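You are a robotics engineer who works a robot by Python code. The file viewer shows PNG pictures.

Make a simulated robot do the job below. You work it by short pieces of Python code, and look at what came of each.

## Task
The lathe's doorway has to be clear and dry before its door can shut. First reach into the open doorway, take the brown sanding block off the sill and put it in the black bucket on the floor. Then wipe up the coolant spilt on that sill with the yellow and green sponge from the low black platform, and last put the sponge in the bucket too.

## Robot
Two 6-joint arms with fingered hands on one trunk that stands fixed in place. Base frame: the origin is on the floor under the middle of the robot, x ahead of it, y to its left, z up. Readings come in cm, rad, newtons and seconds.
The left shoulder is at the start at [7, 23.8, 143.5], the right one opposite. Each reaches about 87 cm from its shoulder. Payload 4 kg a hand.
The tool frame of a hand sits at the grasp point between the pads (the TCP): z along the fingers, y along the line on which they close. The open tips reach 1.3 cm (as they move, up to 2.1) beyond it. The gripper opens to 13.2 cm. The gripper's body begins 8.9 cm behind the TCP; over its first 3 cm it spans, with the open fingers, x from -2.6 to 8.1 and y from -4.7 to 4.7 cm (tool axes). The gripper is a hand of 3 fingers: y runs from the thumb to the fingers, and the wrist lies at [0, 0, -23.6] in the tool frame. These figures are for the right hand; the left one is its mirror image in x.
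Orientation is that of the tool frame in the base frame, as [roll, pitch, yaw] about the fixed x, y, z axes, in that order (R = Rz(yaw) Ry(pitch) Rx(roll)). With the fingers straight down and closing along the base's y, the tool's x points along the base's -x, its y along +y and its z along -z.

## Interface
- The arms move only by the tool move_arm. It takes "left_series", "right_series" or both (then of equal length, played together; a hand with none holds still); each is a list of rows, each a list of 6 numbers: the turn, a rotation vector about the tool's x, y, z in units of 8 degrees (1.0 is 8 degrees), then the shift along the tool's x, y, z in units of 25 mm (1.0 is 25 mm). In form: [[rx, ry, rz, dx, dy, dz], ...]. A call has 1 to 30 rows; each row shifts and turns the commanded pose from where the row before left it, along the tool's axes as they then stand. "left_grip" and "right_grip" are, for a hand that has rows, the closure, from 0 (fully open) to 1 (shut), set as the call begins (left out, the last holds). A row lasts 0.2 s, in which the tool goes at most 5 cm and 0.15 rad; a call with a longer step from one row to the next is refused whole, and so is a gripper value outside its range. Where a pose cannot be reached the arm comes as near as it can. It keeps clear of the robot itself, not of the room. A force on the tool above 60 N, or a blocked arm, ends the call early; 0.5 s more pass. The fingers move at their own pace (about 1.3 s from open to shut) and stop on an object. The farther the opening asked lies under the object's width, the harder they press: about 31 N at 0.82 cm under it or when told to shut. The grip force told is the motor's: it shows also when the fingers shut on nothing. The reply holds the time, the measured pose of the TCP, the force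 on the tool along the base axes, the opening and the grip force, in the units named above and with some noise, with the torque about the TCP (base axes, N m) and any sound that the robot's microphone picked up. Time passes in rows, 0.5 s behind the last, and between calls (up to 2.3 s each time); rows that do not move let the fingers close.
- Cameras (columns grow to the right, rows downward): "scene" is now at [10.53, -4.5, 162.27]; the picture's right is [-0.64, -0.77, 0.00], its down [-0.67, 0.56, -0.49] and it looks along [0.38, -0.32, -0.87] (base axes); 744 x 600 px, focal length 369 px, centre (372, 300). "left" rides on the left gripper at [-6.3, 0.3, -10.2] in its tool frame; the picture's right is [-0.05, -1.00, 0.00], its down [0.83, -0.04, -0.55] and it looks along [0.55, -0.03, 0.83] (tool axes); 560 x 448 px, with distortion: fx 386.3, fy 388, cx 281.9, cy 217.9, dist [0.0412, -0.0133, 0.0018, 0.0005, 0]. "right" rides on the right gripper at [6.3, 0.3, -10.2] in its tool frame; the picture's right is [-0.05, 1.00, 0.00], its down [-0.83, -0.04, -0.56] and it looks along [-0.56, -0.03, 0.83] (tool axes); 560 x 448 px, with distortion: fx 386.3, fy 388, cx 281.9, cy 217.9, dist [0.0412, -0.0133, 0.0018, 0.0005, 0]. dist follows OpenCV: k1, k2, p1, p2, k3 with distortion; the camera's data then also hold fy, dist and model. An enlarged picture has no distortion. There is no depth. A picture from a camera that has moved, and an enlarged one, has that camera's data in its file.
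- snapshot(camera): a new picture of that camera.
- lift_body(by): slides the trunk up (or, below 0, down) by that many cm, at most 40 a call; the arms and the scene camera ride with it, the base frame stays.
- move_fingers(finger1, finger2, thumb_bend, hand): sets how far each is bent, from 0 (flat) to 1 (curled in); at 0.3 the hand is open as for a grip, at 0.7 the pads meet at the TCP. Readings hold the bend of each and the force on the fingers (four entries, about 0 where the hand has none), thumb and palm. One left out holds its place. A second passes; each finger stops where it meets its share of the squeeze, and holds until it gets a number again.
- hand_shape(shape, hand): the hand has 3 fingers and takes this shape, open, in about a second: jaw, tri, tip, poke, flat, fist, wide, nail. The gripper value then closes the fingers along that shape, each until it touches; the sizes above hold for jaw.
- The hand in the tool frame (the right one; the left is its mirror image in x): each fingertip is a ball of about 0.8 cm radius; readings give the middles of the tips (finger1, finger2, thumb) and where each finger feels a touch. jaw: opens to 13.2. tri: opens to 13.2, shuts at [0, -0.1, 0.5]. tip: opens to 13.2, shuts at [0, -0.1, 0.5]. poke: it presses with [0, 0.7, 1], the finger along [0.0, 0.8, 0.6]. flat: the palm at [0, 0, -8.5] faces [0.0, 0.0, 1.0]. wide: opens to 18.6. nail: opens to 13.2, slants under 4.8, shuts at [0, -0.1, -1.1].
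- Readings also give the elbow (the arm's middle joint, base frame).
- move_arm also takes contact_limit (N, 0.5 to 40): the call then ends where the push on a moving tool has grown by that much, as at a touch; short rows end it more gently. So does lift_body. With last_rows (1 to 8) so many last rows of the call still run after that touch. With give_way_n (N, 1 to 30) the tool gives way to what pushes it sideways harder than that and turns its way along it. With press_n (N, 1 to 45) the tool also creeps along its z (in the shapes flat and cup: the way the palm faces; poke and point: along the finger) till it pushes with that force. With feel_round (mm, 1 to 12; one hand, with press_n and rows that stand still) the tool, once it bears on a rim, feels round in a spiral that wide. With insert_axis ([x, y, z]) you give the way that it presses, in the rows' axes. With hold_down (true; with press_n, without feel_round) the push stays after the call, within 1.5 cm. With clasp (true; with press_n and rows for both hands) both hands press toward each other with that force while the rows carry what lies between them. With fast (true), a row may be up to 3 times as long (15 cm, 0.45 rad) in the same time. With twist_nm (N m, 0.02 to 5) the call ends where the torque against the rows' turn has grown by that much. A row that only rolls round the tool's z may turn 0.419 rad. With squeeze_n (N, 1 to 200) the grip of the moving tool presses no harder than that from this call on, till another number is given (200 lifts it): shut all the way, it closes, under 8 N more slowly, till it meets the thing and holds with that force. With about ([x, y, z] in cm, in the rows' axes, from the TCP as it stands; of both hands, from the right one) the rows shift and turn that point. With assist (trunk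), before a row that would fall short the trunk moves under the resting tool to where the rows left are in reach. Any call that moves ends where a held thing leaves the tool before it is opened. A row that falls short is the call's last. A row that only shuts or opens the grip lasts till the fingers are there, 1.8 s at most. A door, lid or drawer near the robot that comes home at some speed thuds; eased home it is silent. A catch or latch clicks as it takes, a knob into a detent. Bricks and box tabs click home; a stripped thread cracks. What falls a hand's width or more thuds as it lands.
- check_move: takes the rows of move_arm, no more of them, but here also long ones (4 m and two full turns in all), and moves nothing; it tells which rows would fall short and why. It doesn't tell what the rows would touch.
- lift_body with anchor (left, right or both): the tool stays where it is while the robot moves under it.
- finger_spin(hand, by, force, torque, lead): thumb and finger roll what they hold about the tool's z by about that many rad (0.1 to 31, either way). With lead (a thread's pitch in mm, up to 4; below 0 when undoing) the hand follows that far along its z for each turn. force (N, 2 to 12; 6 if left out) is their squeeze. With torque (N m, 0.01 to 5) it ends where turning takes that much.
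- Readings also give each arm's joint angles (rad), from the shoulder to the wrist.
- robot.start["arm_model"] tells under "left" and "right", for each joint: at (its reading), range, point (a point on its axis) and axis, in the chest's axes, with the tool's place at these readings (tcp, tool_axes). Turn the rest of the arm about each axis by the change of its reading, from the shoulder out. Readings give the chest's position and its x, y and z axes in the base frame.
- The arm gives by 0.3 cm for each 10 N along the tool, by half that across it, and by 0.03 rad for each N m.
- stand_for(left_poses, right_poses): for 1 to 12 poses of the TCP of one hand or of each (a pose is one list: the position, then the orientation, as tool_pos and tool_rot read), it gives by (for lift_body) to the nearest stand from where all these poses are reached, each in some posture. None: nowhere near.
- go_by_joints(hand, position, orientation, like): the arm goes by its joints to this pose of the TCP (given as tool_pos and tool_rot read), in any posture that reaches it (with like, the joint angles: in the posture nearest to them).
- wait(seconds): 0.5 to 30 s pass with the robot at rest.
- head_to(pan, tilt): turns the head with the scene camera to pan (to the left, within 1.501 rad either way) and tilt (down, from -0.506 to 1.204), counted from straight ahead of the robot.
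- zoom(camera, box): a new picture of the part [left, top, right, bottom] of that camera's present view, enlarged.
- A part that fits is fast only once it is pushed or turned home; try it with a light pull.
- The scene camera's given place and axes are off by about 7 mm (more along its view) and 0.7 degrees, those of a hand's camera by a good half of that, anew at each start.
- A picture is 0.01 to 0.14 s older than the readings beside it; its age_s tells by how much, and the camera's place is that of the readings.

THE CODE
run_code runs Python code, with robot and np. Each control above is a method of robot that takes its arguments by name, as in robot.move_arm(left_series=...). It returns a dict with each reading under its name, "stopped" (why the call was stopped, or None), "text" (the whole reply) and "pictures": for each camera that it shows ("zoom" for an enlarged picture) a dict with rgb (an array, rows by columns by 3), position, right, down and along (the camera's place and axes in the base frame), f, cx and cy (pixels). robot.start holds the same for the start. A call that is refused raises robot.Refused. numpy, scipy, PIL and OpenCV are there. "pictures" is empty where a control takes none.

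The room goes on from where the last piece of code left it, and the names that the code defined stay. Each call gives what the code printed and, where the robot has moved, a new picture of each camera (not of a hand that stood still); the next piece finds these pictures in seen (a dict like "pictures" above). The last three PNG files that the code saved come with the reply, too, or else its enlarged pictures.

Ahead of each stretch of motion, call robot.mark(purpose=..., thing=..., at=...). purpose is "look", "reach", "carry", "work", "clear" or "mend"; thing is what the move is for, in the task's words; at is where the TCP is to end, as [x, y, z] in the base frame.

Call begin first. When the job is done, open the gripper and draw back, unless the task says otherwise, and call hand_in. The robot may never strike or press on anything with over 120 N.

Request:
begin()

```text
The code runs in /workdir/runs/start0.
clock: 0.0
left_tool_pos: [43.24, 23.78, 98.16]
left_tool_rot: [-3.141, 0.0, -3.141]
left_contact_force: [0.5, 0.2, 0.1]
left_wrist_torque: [-0.01, 0.0, -0.02]
left_gripper_width: 13.19
left_finger_force: 0.1
left_shape: jaw
left_bend: [0.3, 0.3, 0.3]
left_finger forces: [0.0, 0.1, 0.0, 0.0, 0.0, 0.0]
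left_fingertips: [[-1.2, 7.39, 0.54], [1.3, 7.39, 0.44], [0.01, -7.46, 0.36]]
left_joint angles: [0.096, 0.0, 0.0, 1.888, 0.0, -1.984, 1.571]
left_elbow: [13.09, 23.9, 111.99]
right_tool_pos: [21.13, -22.75, 98.28]
right_tool_rot: [3.14, -0.002, 3.141]
right_contact_force: [0.2, -0.3, -0.6]
right_wrist_torque: [-0.03, -0.01, -0.04]
right_gripper_width: 13.21
right_finger_force: 0.0
right_shape: jaw
right_bend: [0.3, 0.3, 0.3]
right_finger forces: [0.1, 0.0, 0.1, 0.0, 0.0, 0.0]
right_fingertips: [[1.17, 7.41, 0.52], [-1.26, 7.42, 0.48], [0.0, -7.52, 0.36]]
right_joint angles: [-0.654, -0.12, 0.0, 2.498, -0.099, -1.836, -1.67]
right_elbow: [-10.02, -19.86, 116.56]
trunk travel left (down, up): [-88.1, 5.9]
chest position: [0.19, 0.01, 143.37]
chest axes: [[1.0, -0.0004, -0.001], [0.0004, 1.0, -0.0001], [0.001, 0.0001, 1.0]]
head pan, tilt: [-0.698, 1.056]
at 0 s; pictures: scene, right, left
```

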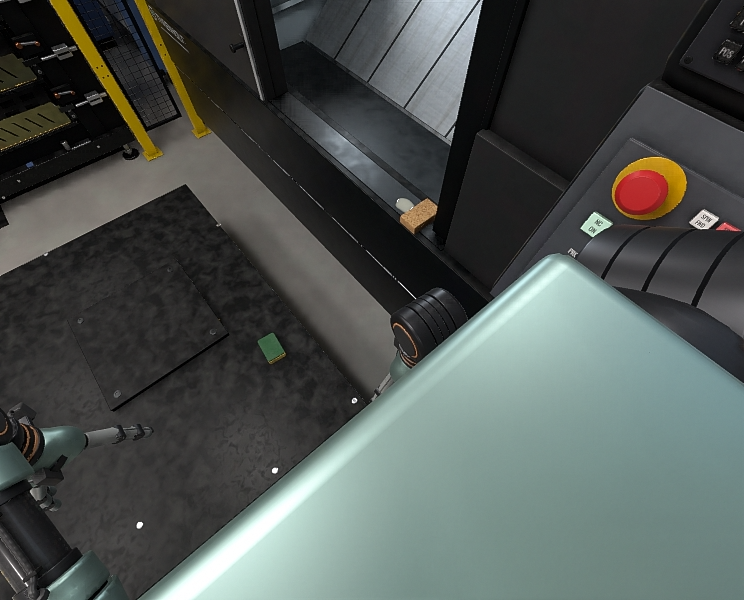

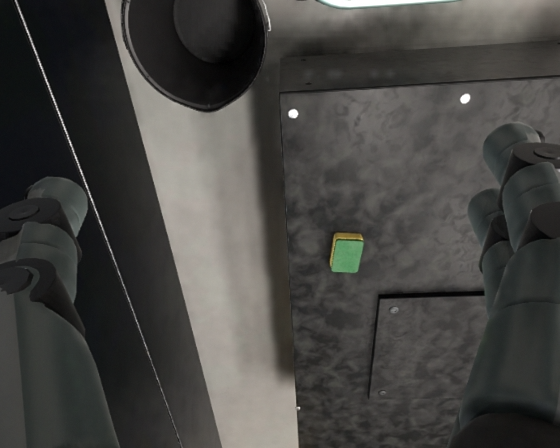

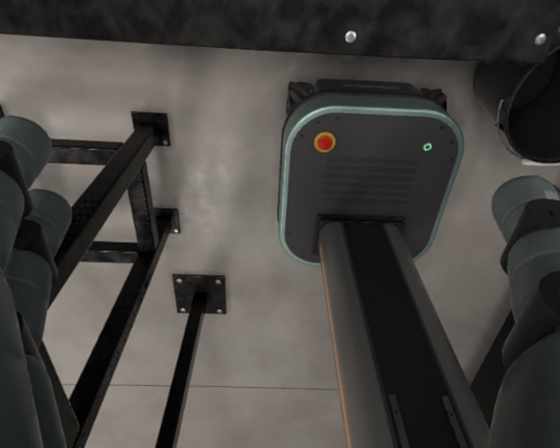

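```python
import numpy as np, json
from PIL import Image
s=robot.start
print(s.keys())
for k,v in s['pictures'].items():
    print(k,{a:(b if a!='rgb' else b.shape) for a,b in v.items()})
print(json.dumps(s['arm_model'],default=lambda o:np.array(o).tolist()))
z1=robot.zoom(camera='scene',box=[360,160,480,260])
z2=robot.zoom(camera='scene',box=[220,0,520,300])
z3=robot.zoom(camera='scene',box=[230,310,320,385])
```

```text
dict_keys(['stopped', 'text', 'clock', 'left_tool_pos', 'left_tool_rot', 'left_contact_force', 'left_wrist_torque', 'left_gripper_width', 'left_finger_force', 'left_shape', 'left_bend', 'left_finger forces', 'left_fingertips', 'left_joint angles', 'left_elbow', 'right_tool_pos', 'right_tool_rot', 'right_contact_force', 'right_wrist_torque', 'right_gripper_width', 'right_finger_force', 'right_shape', 'right_bend', 'right_finger forces', 'right_fingertips', 'right_joint angles', 'right_elbow', 'trunk travel left (down, up)', 'chest position', 'chest axes', 'head pan, tilt', 'pictures', 'arm_model'])
scene {'position': array([ 10.53,  -4.5 , 162.27]), 'right': array([-6.437e-01, -7.653e-01,  7.000e-04]), 'down': array([-0.6663,  0.5599, -0.4925]), 'along': array([ 0.3765, -0.3175, -0.8703]), 'f': 369.3, 'cx': 372.0, 'cy': 300.0, 'age_s': 0.097, 'rgb': (600, 744, 3)}
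right {'position': array([ 14.87, -22.29, 108.31]), 'right': array([ 5.320e-02,  9.986e-01, -8.000e-04]), 'down': array([ 0.831 , -0.0439,  0.5545]), 'along': array([ 0.5537, -0.0302, -0.8321]), 'f': 386.3, 'cx': 281.9, 'cy': 217.9, 'fy': 388.0, 'dist': array([ 0.0412, -0.0133,  0.0018,  0.0005,  0.    ]), 'model': 'radial', 'age_s': 0.096, 'rgb': (448, 560, 3)}
left {'position': array([ 49.41,  24.12, 108.17]), 'right': array([ 0.0506, -0.9987,  0.0018]), 'down': array([-0.8297, -0.041 ,  0.5567]), 'along': array([-0.5559, -0.0296, -0.8307]), 'f': 386.3, 'cx': 281.9, 'cy': 217.9, 'fy': 388.0, 'dist': array([ 0.0412, -0.0133,  0.0018,  0.0005,  0.    ]), 'model': 'radial', 'age_s': 0.097, 'rgb': (448, 560, 3)}
{"left": {"at": [0.09669, 0.0, 0.0, 1.88757, 0.0, -1.98444, 1.5708], "range": [[-1.15192, 2.96706], [-0.40143, 2.56563], [0.0, 0.0], [0.03491, 2.51327], [-2.86234, 2.86234], [-2.00713, 2.00713], [-3.00197, 3.00197]], "point": [[6.86, 16.77, 0.05], [6.86, 23.75, 0.05], [7.8, 23.75, -9.52], [12.96, 23.76, -31.56], [23.41, 23.76, -30.23], [43.04, 23.76, -21.59], [43.05, 23.76, -27.09]], "axis": [[0.0, -1.0, -0.0001], [0.9952, 0.0, 0.0976], [0.0, 0.0, 0.0], [0.0, -1.0, -0.0001], [-0.9153, 0.0, -0.4028], [0.0, -1.0, -0.0002], [-0.001, -0.0002, 1.0]], "slides": [false, false, false, false, false, false, false], "tcp": [43.06, 23.76, -45.22], "tool_axes": [[-1.0, 0.0, -0.001], [0.0, 1.0, 0.0002], [0.001, 0.0002, -1.0]]}, "right": {"at": [-0.65502, -0.12078, 0.0, 2.49669, -0.09913, -1.83678, -1.67028], "range": [[-1.15192, 2.96706], [-0.40143, 2.56563], [0.0, 0.0], [0.03491, 2.51327], [-2.86234, 2.86234], [-2.00713, 2.00713], [-3.00197, 3.00197]], "point": [[6.86, -16.8, 0.05], [6.86, -23.78, 0.05], [1.05, -22.62, -7.53], [-10.13, -19.92, -27.02], [0.37, -20.67, -27.23], [20.96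, -22.74, -21.57], [20.96, -22.74, -27.07]], "axis": [[0.0, -1.0, -0.0001], [-0.7936, -0.0001, 0.6085], [0.0, 0.0, 0.0], [-0.0733, -0.9927, -0.0957], [0.9598, -0.0963, 0.2638], [-0.0997, -0.995, -0.0002], [0.0011, 0.0, -1.0]], "slides": [false, false, false, false, false, false, false], "tcp": [20.98, -22.74, -45.21], "tool_axes": [[-1.0, 0.0004, -0.0011], [0.0004, 1.0, 0.0], [0.0011, 0.0, -1.0]]}}
at 0 s; pictures: 002_zoom.png, 003_zoom.png, 004_zoom.png
```

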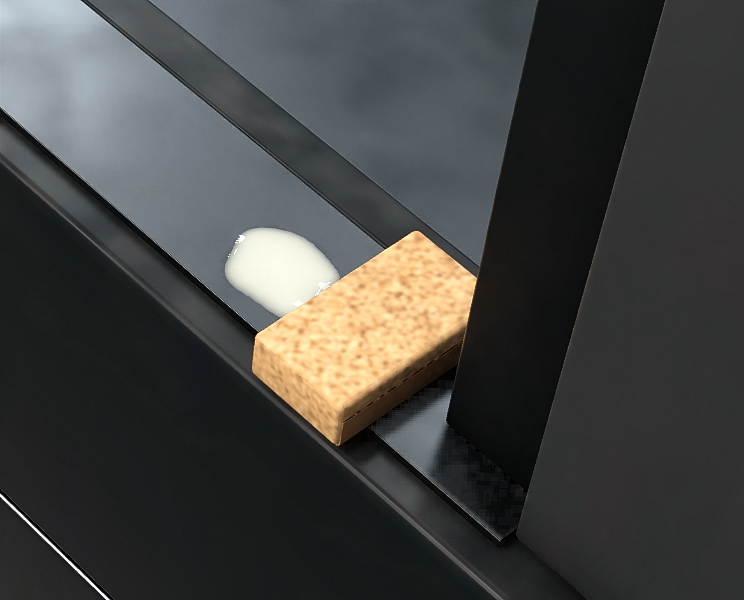

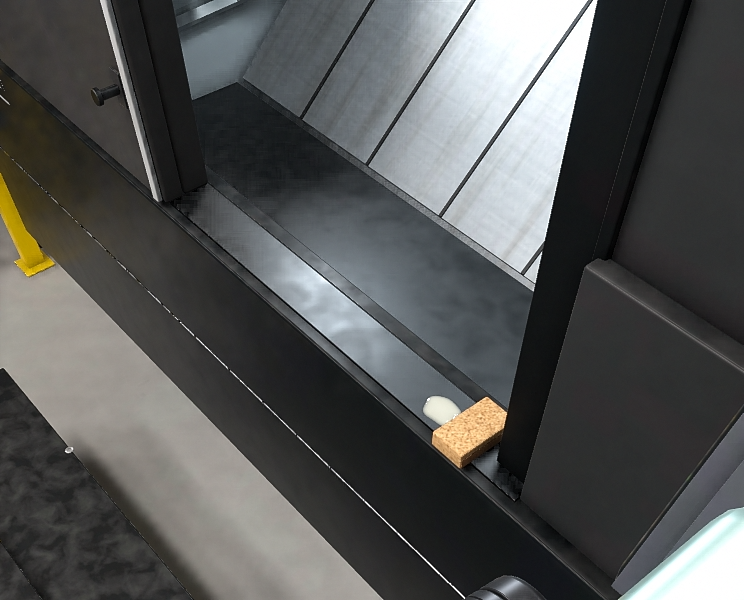

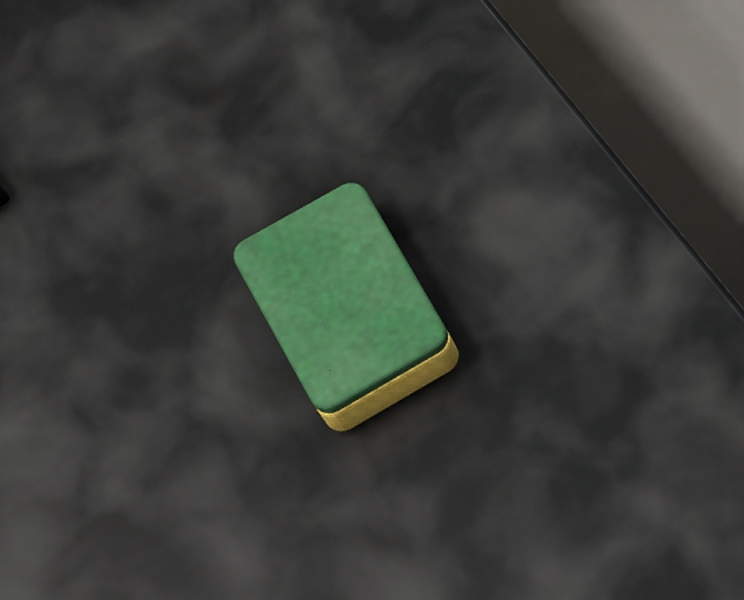

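```python
import cv2
from scipy.spatial.transform import Rotation as Rot
np.set_printoptions(precision=2,suppress=True,linewidth=160)
def ray(p,u,v):
    if 'dist' in p and p.get('dist') is not None:
        K=np.array([[p['f'],0,p['cx']],[0,p.get('fy',p['f']),p['cy']],[0,0,1.]])
        x,y=cv2.undistortPoints(np.array([[[u,v]]],float),K,np.array(p['dist'],float))[0,0]
    else:
        x=(u-p['cx'])/p['f'];y=(v-p['cy'])/p.get('fy',p['f'])
    d=np.array(p['right'])*x+np.array(p['down'])*y+np.array(p['along'])
    return np.array(p['position'],float),d/np.linalg.norm(d)
def onz(p,u,v,z):
    o,d=ray(p,u,v);return o+d*(z-o[2])/d[2]
def onplane(p,u,v,ax,val):
    o,d=ray(p,u,v);return o+d*(val-o[ax])/d[ax]
def tri(*obs):
    A=np.zeros((3,3));b=np.zeros(3);rs=[ray(*o) for o in obs]
    for o,d in rs:
        M=np.eye(3)-np.outer(d,d);A+=M;b+=M@o
    X=np.linalg.solve(A,b)
    return X,[float(np.linalg.norm(np.cross(X-o,d)).round(2)) for o,d in rs]
def proj(p,X):
    X=np.atleast_2d(np.array(X,float))-np.array(p['position'])
    c=np.stack([X@np.array(p['right']),X@np.array(p['down']),X@np.array(p['along'])],1)
    K=np.array([[p['f'],0,p['cx']],[0,p.get('fy',p['f']),p['cy']],[0,0,1.]])
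    d=np.array(p['dist'],float) if p.get('dist') is not None else np.zeros(5)
    return cv2.projectPoints(c,np.zeros(3),np.zeros(3),K,d)[0][:,0]
S0=s['pictures']['scene'];R0=s['pictures']['right'];L0=s['pictures']['left']
Z1=z1['pictures']['zoom'];Z2=z2['pictures']['zoom'];Z3=z3['pictures']['zoom']
print({a:b for a,b in Z1.items() if a!='rgb'})
z4=robot.zoom(camera='right',box=[300,215,394,290]);Z4=z4['pictures']['zoom']
z5=robot.zoom(camera='right',box=[90,0,310,176]);Z5=z5['pictures']['zoom']
z6=robot.zoom(camera='left',box=[380,20,560,200]);Z6=z6['pictures']['zoom']
print(tri((S0,271,347),(R0,347,255)))
print(tri((S0,354.5,400.5),(R0,293,114)))
print(tri((S0,275,470.5),(R0,465,98)))
print(tri((S0,275,470.5),(R0,465,98),(L0,541,39)))
print(tri((S0,139.5,525),(L0,350,37)))
```

```text
{'position': array([ 10.53,  -4.5 , 162.27]), 'right': array([-0.64, -0.77,  0.  ]), 'down': array([-0.67,  0.56, -0.49]), 'along': array([ 0.38, -0.32, -0.87]), 'f': 2215.5, 'cx': 84.0, 'cy': 840.0, 'age_s': 0.097}
(array([73.81, -9.74, 36.45]), [0.32, 0.32])
(array([ 39.69, -21.24,  34.12]), [0.46, 0.46])
(array([39.21, 12.26, 31.8 ]), [0.41, 0.41])
(array([35.51,  1.65, 61.34]), [7.57, 5.52, 9.6])
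(array([40.59, 24.44, 85.36]), [6.85, 6.85])
at 0 s; pictures: 005_zoom.png, 006_zoom.png, 007_zoom.png
```

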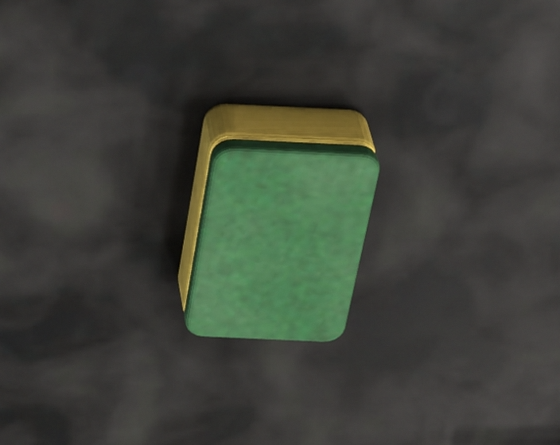

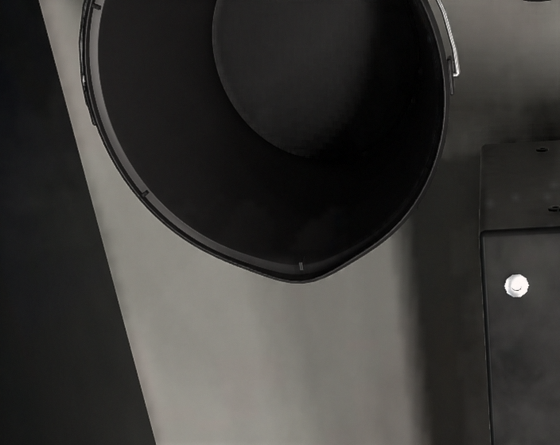

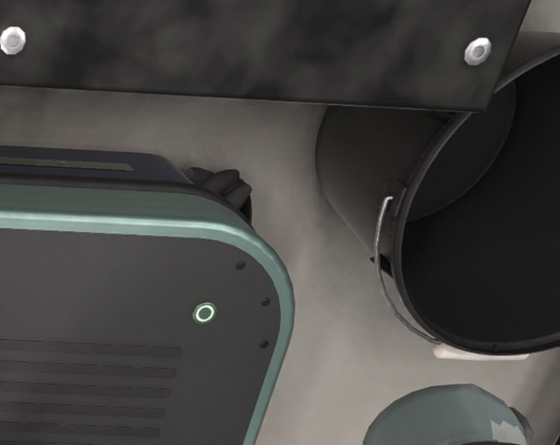

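```python
print('bolt1',tri((S0,354.5,400.5),(R0,293,114),(L0,541,39)), tri((Z5,516,286),(Z6,478,51)))
print('bolt2',tri((S0,275,470.5),(R0,465,98),(L0,350,37)),tri((R0,465,98),(Z6,12,40)))
print('sponge corners')
for a,b in [((236,251),(343,340)),((356,183),(187,334)),((448,342),(214,146)),((321,414),(378,152))]:
    print(tri((Z3,*a),(Z4,*b)))
print('lathe floor line')
for u,v in [(38,0),(100,230),(157,444)]: print(onz(Z5,u,v,0))
for u,v in [(222,447),(170,260)]: print(onz(R0,u,v,0))
for u,v in [(55,262),(200,410),(370,597)]: print(onz(Z2,u,v,0))
# white line
def plane_of(p,a,b):
    o,d1=ray(p,*a);o,d2=ray(p,*b);n=np.cross(d1,d2);n/=np.linalg.norm(n);return n,n@o
def line2(p1,a1,b1,p2,a2,b2):
    n1,c1=plane_of(p1,a1,b1);n2,c2=plane_of(p2,a2,b2)
    d=np.cross(n1,n2);d/=np.linalg.norm(d)
    out=[]
    for x in (30,60,100):
        out.append(np.linalg.solve(np.array([n1,n2,[1,0,0]]),[c1,c2,x]))
    return d,out
print('white',line2(Z2,(10,157),(462,594),R0,(17,3),(181,445)))
im=Image.fromarray(S0['rgb']);a=(np.array(im)/255.)**0.5*255;Image.fromarray(a.astype('uint8')).resize((1488,1200),Image.LANCZOS).save('sc.png')
a=(R0['rgb']/255.)**0.5*255;Image.fromarray(a.astype('uint8')).resize((1120,896),Image.LANCZOS).save('r.png')
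a=(L0['rgb']/255.)**0.5*255;Image.fromarray(a.astype('uint8')).resize((1120,896),Image.LANCZOS).save('l.png')
```

```text
bolt1 (array([ 39.5 , -21.2 ,  34.74]), [0.44, 0.48, 0.04]) (array([ 39.61, -21.37,  34.65]), [0.27, 0.27])
bolt2 (array([38.52, 11.59, 34.05]), [0.53, 0.58, 0.21]) (array([38.63, 11.29, 34.13]), [0.3, 0.3])
sponge corners
(array([77.96, -7.26, 38.  ]), [0.34, 0.34])
(array([ 77.54, -13.4 ,  37.68]), [0.45, 0.45])
(array([ 68.73, -12.4 ,  36.76]), [0.5, 0.5])
(array([69.61, -6.08, 36.48]), [0.41, 0.41])
lathe floor line
[ 21.22 -65.89   0.  ]
[ 43.04 -65.83   0.  ]
[ 68.98 -65.85   0.  ]
[233.37 -66.57   0.  ]
[102.98 -67.62   0.  ]
[252.29 -65.14   0.  ]
[163.54 -65.41   0.  ]
[ 82.37 -63.1    0.  ]
white (array([1.  , 0.02, 0.04]), [array([ 30.  , -59.86,  45.58]), array([ 60.  , -59.37,  46.7 ]), array([100.  , -58.71,  48.19])])
at 0 s; pictures: sc.png, r.png, l.png
```

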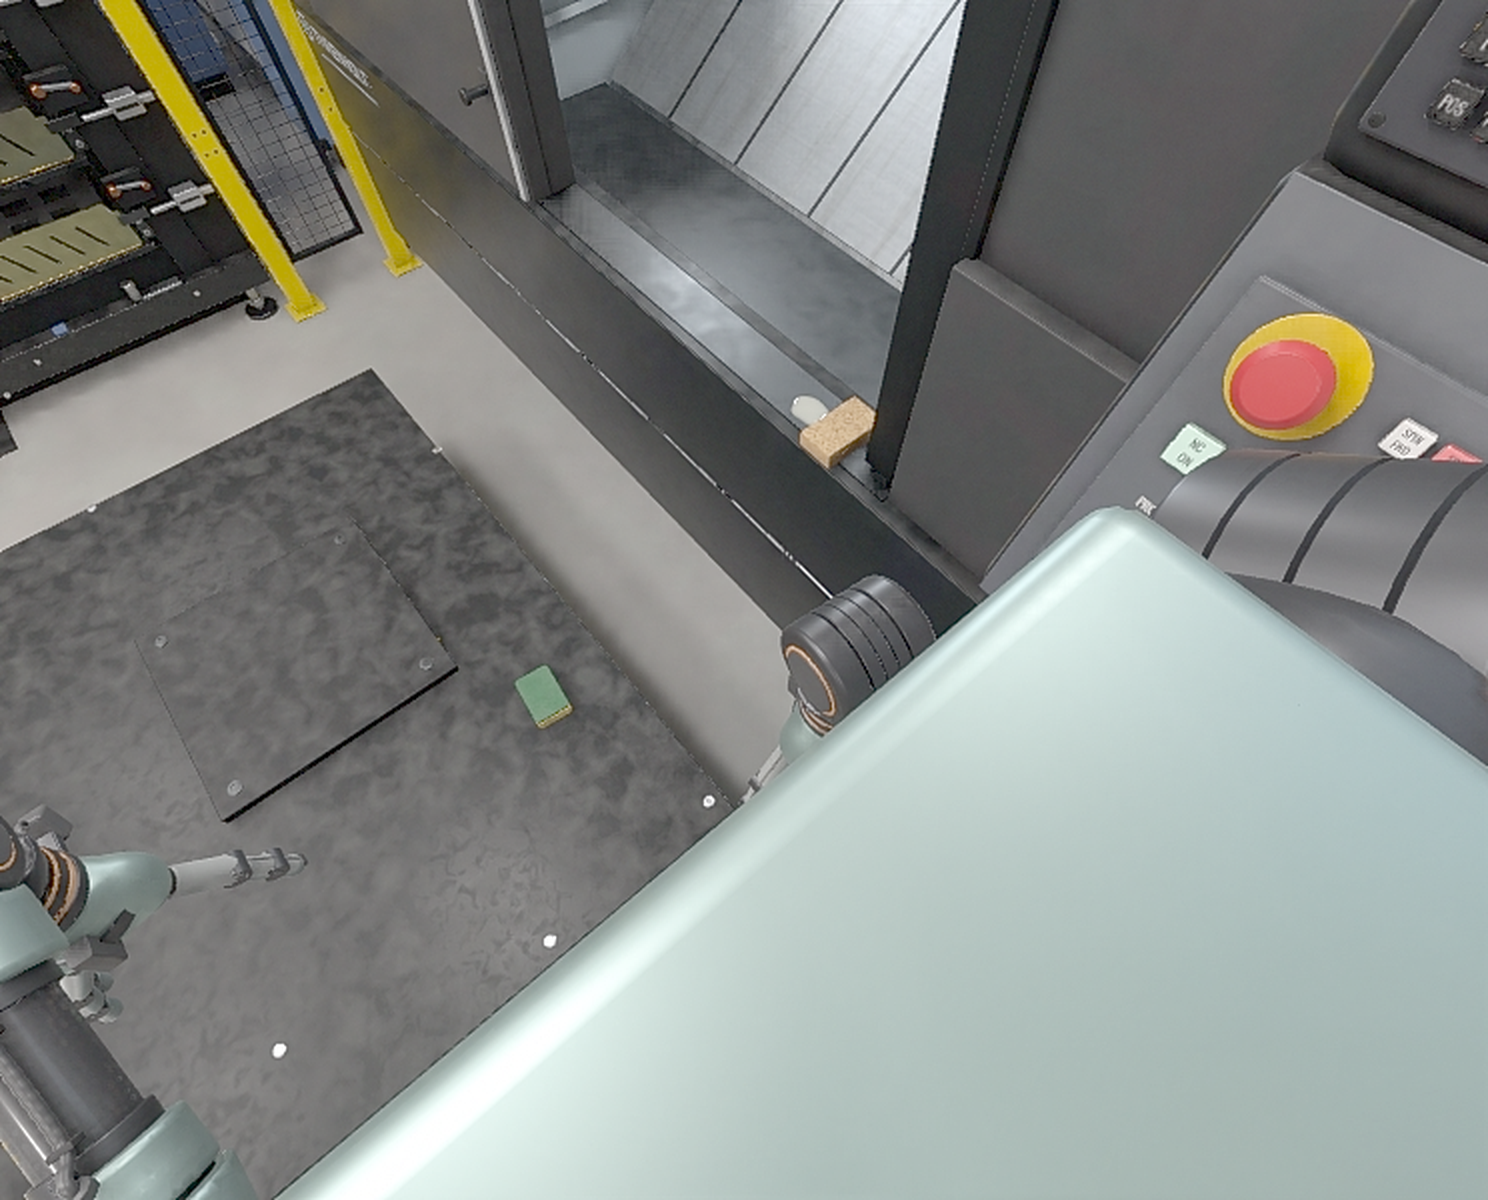

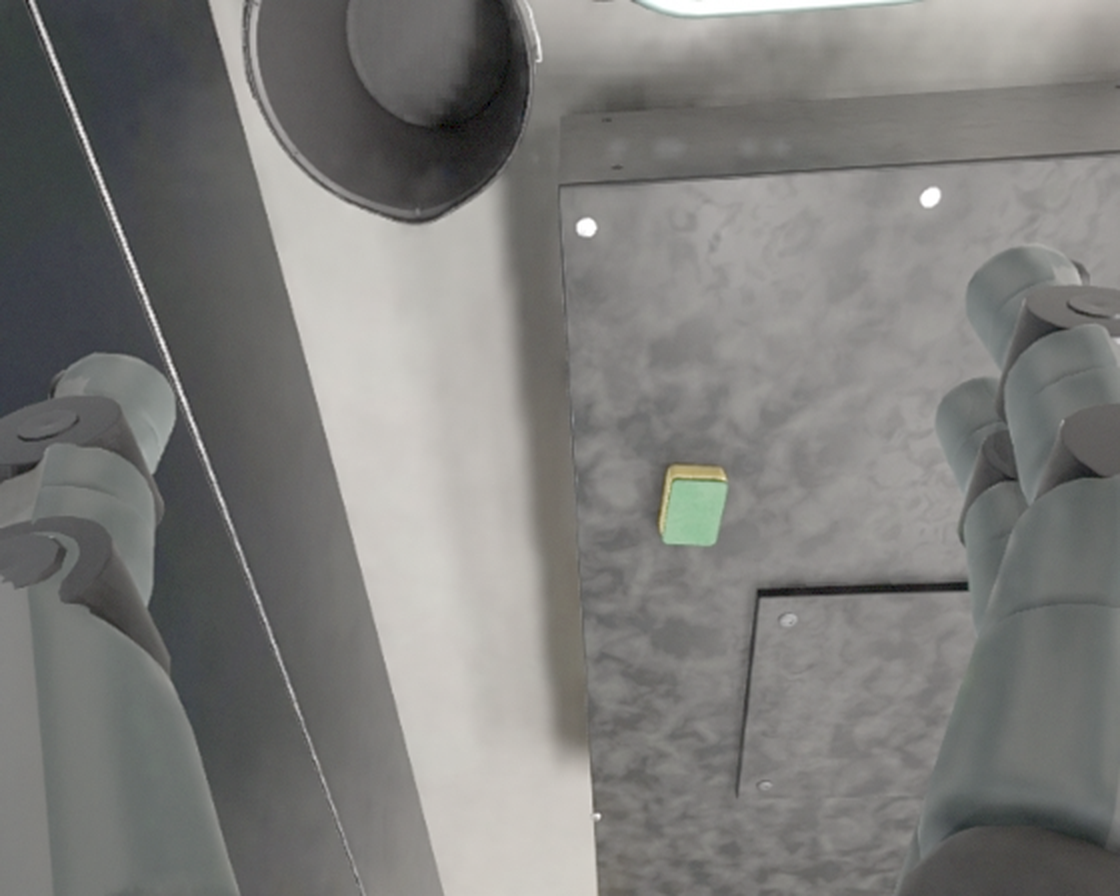

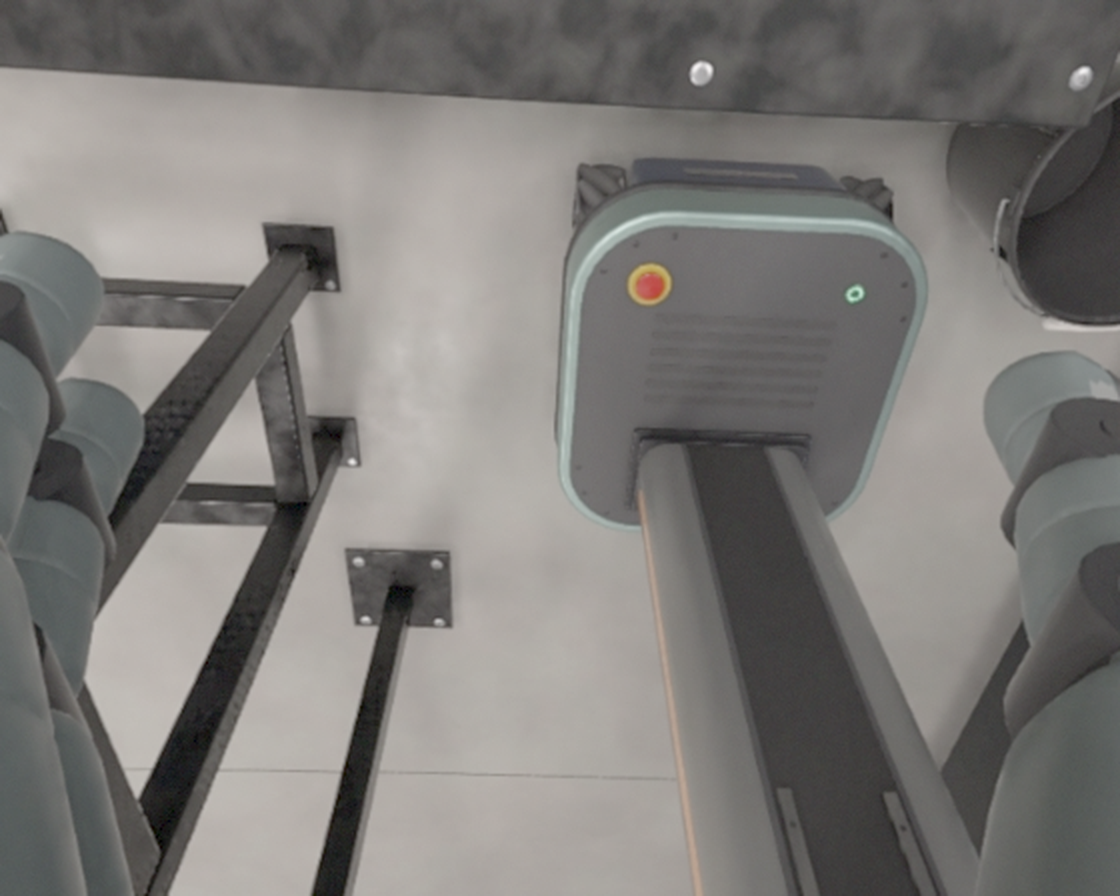

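```python
for y in (-58,-60,-62):
    print('y',y)
    for n,p,uv in [('blk front bottom R',Z1,(340,445)),('blk front bottom L',Z1,(252,372)),('sill plate corner',Z1,(502,541)),('door L bottom',Z2,(160,201)),('edge',Z1,(0,165)),('edge2',Z1,(545,598))]:
        print(' ',n,onplane(p,*uv,1,y))
for z in (80,85,90):
    print('z',z)
    for n,p,uv in [('blk front bottom R',Z1,(340,445)),('blk front bottom L',Z1,(252,372)),('sill plate corner',Z1,(502,541)),('post in',Z1,(447,422)),('post out',Z1,(517,536)),('spill',Z1,(282,270)),('sill back',Z1,(385,246)),('door L bottom',Z2,(160,201))]:
        print(' ',n,onz(p,*uv,z))
    for uv in [(257,335),(416,231),(343,412)]: print('  top',onz(Z1,*uv,z+3))
for z in (25,28,31):
    print(z,[onz(Z5,*uv,z) for uv in [(85,30),(140,200),(302,280),(420,190),(450,60)]],[onz(Z6,*uv,z) for uv in [(395,250),(490,352),(460,118)]])
```

```text
y -58
  blk front bottom R [ 55.06 -58.    79.5 ]
  blk front bottom L [ 61.28 -58.    79.26]
  sill plate corner [ 44.87 -58.    82.27]
  door L bottom [135.41 -58.    80.65]
  edge [ 80.91 -58.    78.33]
  edge2 [ 41.89 -58.    81.07]
y -60
  blk front bottom R [ 56.72 -60.    76.41]
  blk front bottom L [ 63.18 -60.    76.15]
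  sill plate corner [ 46.15 -60.    79.28]
  door L bottom [140.08 -60.    77.6 ]
  edge [ 83.54 -60.    75.19]
  edge2 [ 43.07 -60.    78.04]
y -62
  blk front bottom R [ 58.38 -62.    73.32]
  blk front bottom L [ 65.08 -62.    73.05]
  sill plate corner [ 47.44 -62.    76.29]
  door L bottom [144.75 -62.    74.54]
  edge [ 86.17 -62.    72.05]
  edge2 [ 44.24 -62.    75.  ]
z 80
  blk front bottom R [ 54.79 -57.68  80.  ]
  blk front bottom L [ 60.83 -57.52  80.  ]
  sill plate corner [ 45.84 -59.52  80.  ]
  post in [ 52.52 -62.56  80.  ]
  post out [ 45.6  -60.25  80.  ]
  spill [ 64.79 -63.14  80.  ]
  sill back [ 62.66 -68.21  80.  ]
  door L bottom [136.4  -58.42  80.  ]
  top [ 60.53 -57.3   83.  ]
  top [ 60.5  -67.73  83.  ]
  top [ 54.5  -57.18  83.  ]
z 85
  blk front bottom R [ 52.1  -54.45  85.  ]
  blk front bottom L [ 57.77 -54.3   85.  ]
  sill plate corner [ 43.7  -56.17  85.  ]
  post in [ 49.97 -59.03  85.  ]
  post out [ 43.47 -56.86  85.  ]
  spill [ 61.49 -59.57  85.  ]
  sill back [ 59.49 -64.33  85.  ]
  door L bottom [128.75 -55.15  85.  ]
  top [ 57.38 -53.97  88.  ]
  top [ 57.35 -63.74  88.  ]
  top [ 51.73 -53.86  88.  ]
z 90
  blk front bottom R [ 49.41 -51.22  90.  ]
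  blk front bottom L [ 54.71 -51.08  90.  ]
  sill plate corner [ 41.55 -52.83  90.  ]
  post in [ 47.42 -55.5   90.  ]
  post out [ 41.34 -53.48  90.  ]
  spill [ 58.2  -56.01  90.  ]
  sill back [ 56.32 -60.46  90.  ]
  door L bottom [121.1  -51.87  90.  ]
  top [ 54.22 -50.64  93.  ]
  top [ 54.19 -59.75  93.  ]
  top [ 48.96 -50.54  93.  ]
25 [array([ 21.88, -52.91,  25.  ]), array([ 34.32, -51.86,  25.  ]), array([ 41.62, -39.68,  25.  ]), array([ 34.74, -28.93,  25.  ]), array([ 25.35, -25.78,  25.  ])] [array([ 21.76, -26.53,  25.  ]), array([ 12.44, -39.15,  25.  ]), array([ 33.04, -27.75,  25.  ])]
28 [array([ 21.63, -51.81,  28.  ]), array([ 33.62, -50.8 ,  28.  ]), array([ 40.65, -39.05,  28.  ]), array([ 34.03, -28.69,  28.  ]), array([ 24.98, -25.66,  28.  ])] [array([ 22.76, -24.71,  28.  ]), array([ 13.77, -36.87,  28.  ]), array([ 33.63, -25.88,  28.  ])]
31 [array([ 21.38, -50.7 ,  31.  ]), array([ 32.92, -49.73,  31.  ]), array([ 39.69, -38.42,  31.  ]), array([ 33.31, -28.45,  31.  ]), array([ 24.6 , -25.53,  31.  ])] [array([ 23.75, -22.88,  31.  ]), array([ 15.11, -34.59,  31.  ]), array([ 34.22, -24.01,  31.  ])]
at 0 s; pictures: none, as the robot has not moved
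```

```python
robot.mark(purpose='look',thing="lathe's doorway and control panel",at=[21.1,-22.8,98.3])
r=robot.head_to(pan=-1.1,tilt=0.62)
print(r['text'])
S1=robot.snapshot(camera='scene')['pictures']['scene']
print({a:b for a,b in S1.items() if a!='rgb'})
def bright(p,name,sc=2,g=0.55):
    a=(p['rgb']/255.)**g*255;h,w=a.shape[:2]
    Image.fromarray(a.astype('uint8')).resize((int(w*sc),int(h*sc)),Image.LANCZOS).save(name)
bright(S1,'sc.png')
```

```text
clock: 1.3
left_tool_pos: [43.19, 23.8, 98.18]
left_tool_rot: [-3.141, 0.0, -3.141]
left_contact_force: [0.0, 0.0, 1.2]
left_wrist_torque: [0.02, -0.01, -0.02]
left_gripper_width: 13.19
left_finger_force: 0.0
left_shape: jaw
left_bend: [0.3, 0.3, 0.3]
left_finger forces: [0.1, 0.1, 0.0, 0.0, 0.0, 0.0]
left_fingertips: [[-1.2, 7.39, 0.54], [1.3, 7.39, 0.44], [0.01, -7.46, 0.36]]
left_joint angles: [0.096, 0.0, 0.0, 1.888, 0.0, -1.986, 1.571]
left_elbow: [13.09, 23.9, 111.99]
right_tool_pos: [21.09, -22.74, 98.31]
right_tool_rot: [3.14, -0.002, 3.141]
right_contact_force: [-0.2, -0.2, 0.6]
right_wrist_torque: [0.01, 0.01, 0.04]
right_gripper_width: 13.21
right_finger_force: 0.1
right_shape: jaw
right_bend: [0.3, 0.3, 0.3]
right_finger forces: [0.0, 0.0, 0.0, 0.0, 0.0, 0.0]
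right_fingertips: [[1.17, 7.41, 0.52], [-1.26, 7.42, 0.48], [0.0, -7.52, 0.36]]
right_joint angles: [-0.656, -0.12, 0.0, 2.498, -0.099, -1.838, -1.67]
right_elbow: [-10.02, -19.86, 116.56]
trunk travel left (down, up): [-88.1, 5.9]
chest position: [0.19, 0.01, 143.37]
chest axes: [[1.0, 0.0, -0.001], [0.0, 1.0, -0.0001], [0.001, 0.0001, 1.0]]
head pan, tilt: [-1.1, 0.62]
{'position': array([  9.45,  -8.4 , 165.92]), 'right': array([-0.89, -0.45,  0.  ]), 'down': array([-0.26,  0.52, -0.81]), 'along': array([ 0.37, -0.73, -0.58]), 'f': 369.3, 'cx': 372.0, 'cy': 300.0, 'age_s': 0.089}
at 1 s; pictures: scene, sc.png
```

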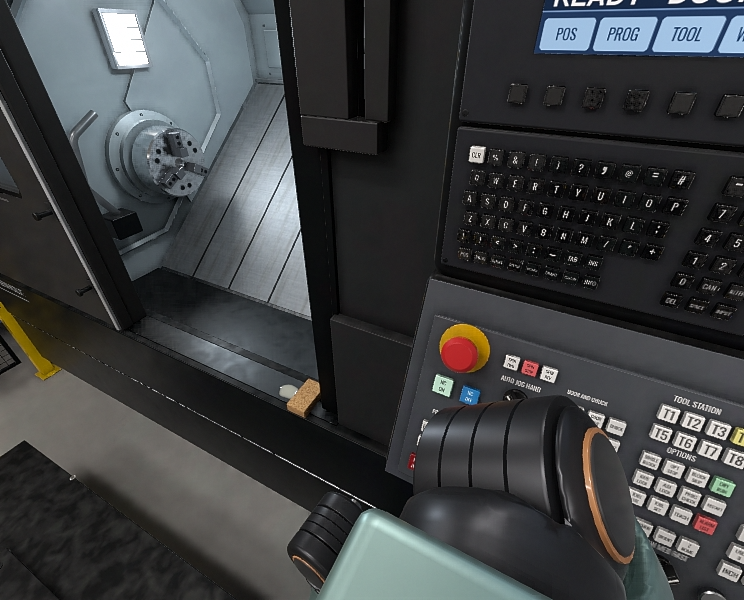

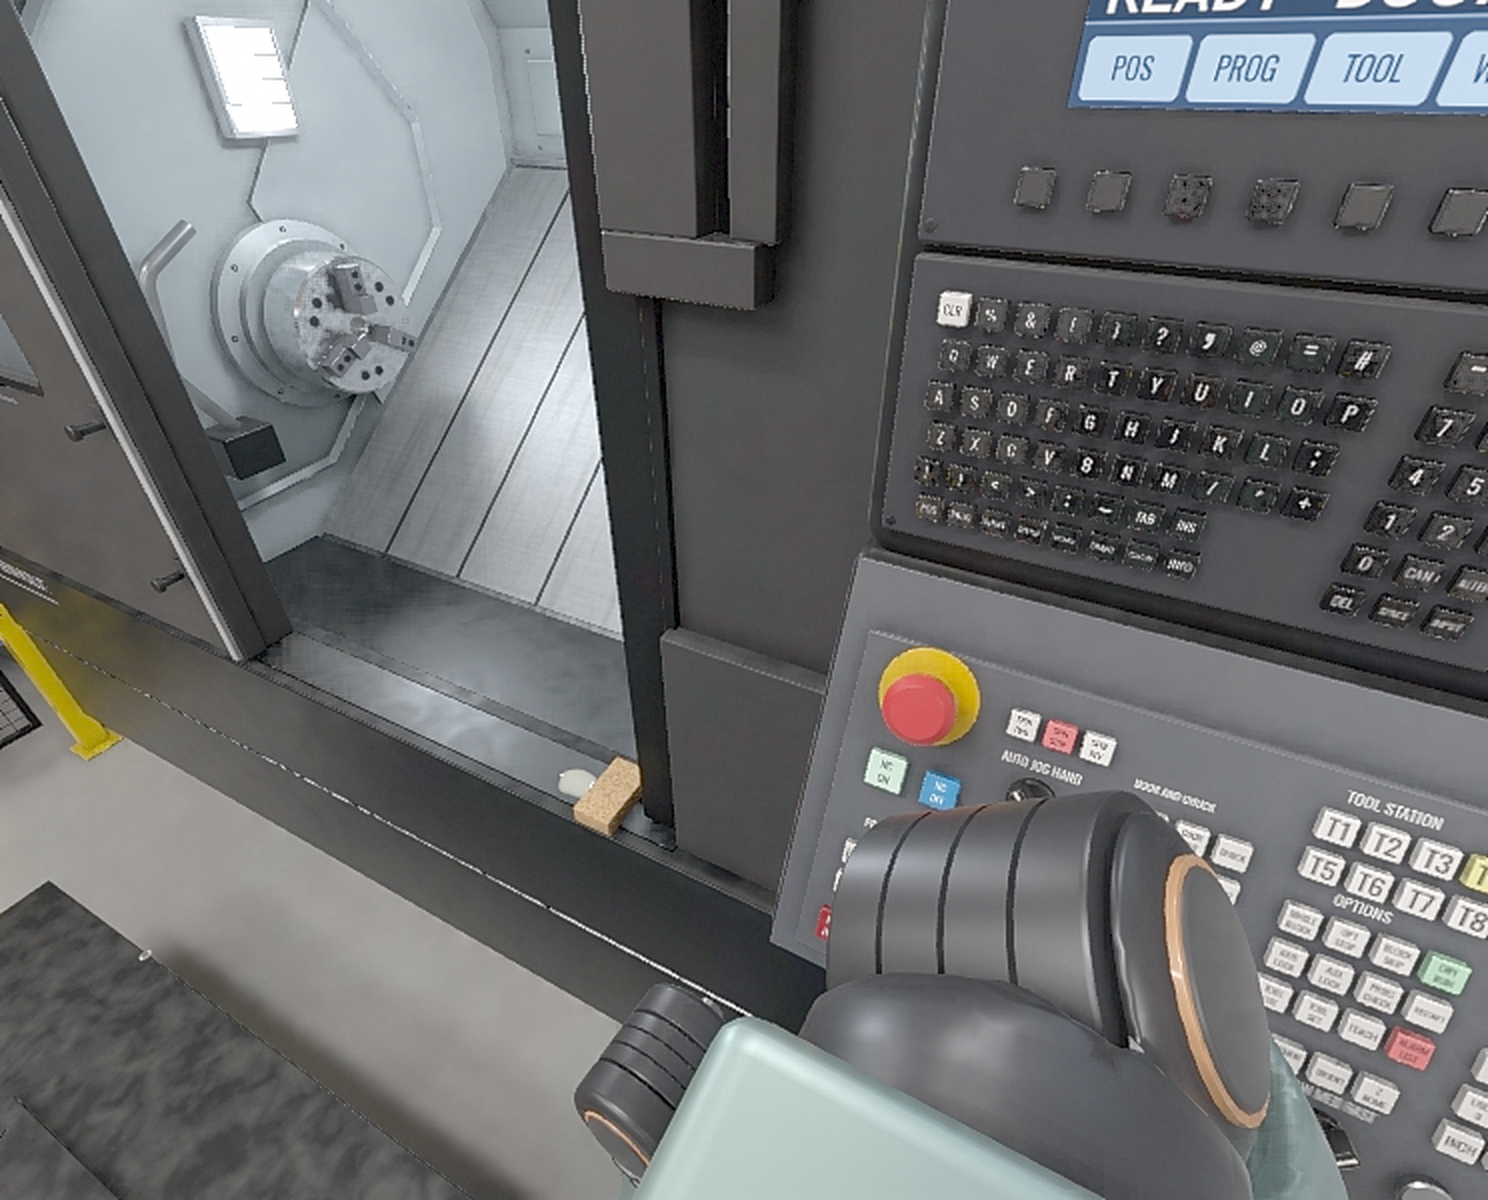

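```python
np.set_printoptions(precision=3)
print(S1['right'],S1['down'],S1['along'])
np.set_printoptions(precision=2)
P=lambda u,v:(u/2-0.25,v/2-0.25)
for n,a,b in [('estop',(1281,384),(916,709)),('NC ON',(1192,449),(885,771)),('SPIN FWD',(1408,439),(1023,725)),('panel screw',(1376,121),(890,521)),('POS',(1452,103),(929,511)),('panel lower top-left',(1297,170),(862,556)),('panel lower bottom-left',(982,585),(773,938)),('inset corner',(1260,282),(868,631)),('cover corner',(955,265),(664,635)),('block',(828,467),(609,838)),('door',(527,201),(238,660)),('knob',(464,96),(157,585))]:
    print(n,tri((S0,*P(*a)),(S1,*P(*b))))
zz=robot.zoom(camera='scene',box=[255,350,365,440]);Z7=zz['pictures']['zoom'];bright(Z7,'z7.png',1.5)
```

```text
[-0.891 -0.454  0.001] [-0.264  0.517 -0.814] [ 0.369 -0.726 -0.581]
estop (array([ 13.82, -35.93, 140.34]), [0.14, 0.14])
NC ON (array([ 14.93, -36.04, 135.23]), [0.06, 0.06])
SPIN FWD (array([  8.95, -38.  , 139.65]), [0.09, 0.09])
panel screw (array([ 17.89, -41.9 , 146.91]), [0.12, 0.12])
POS (array([ 15.85, -40.78, 148.61]), [0.02, 0.02])
panel lower top-left (array([ 19.36, -42.27, 144.19]), [0.04, 0.04])
panel lower bottom-left (array([ 19.64, -32.75, 120.09]), [0.1, 0.1])
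inset corner (array([ 17.65, -39.72, 141.17]), [0.22, 0.22])
cover corner (array([ 45.64, -60.41, 116.53]), [0.03, 0.03])
block (array([ 50.  , -51.52,  89.57]), [0.0, 0.0])
door (array([128.4 , -54.68,  85.53]), [0.11, 0.11])
knob (array([135.97, -52.21, 100.  ]), [0.0, 0.0])
at 1 s; pictures: z7.png
```

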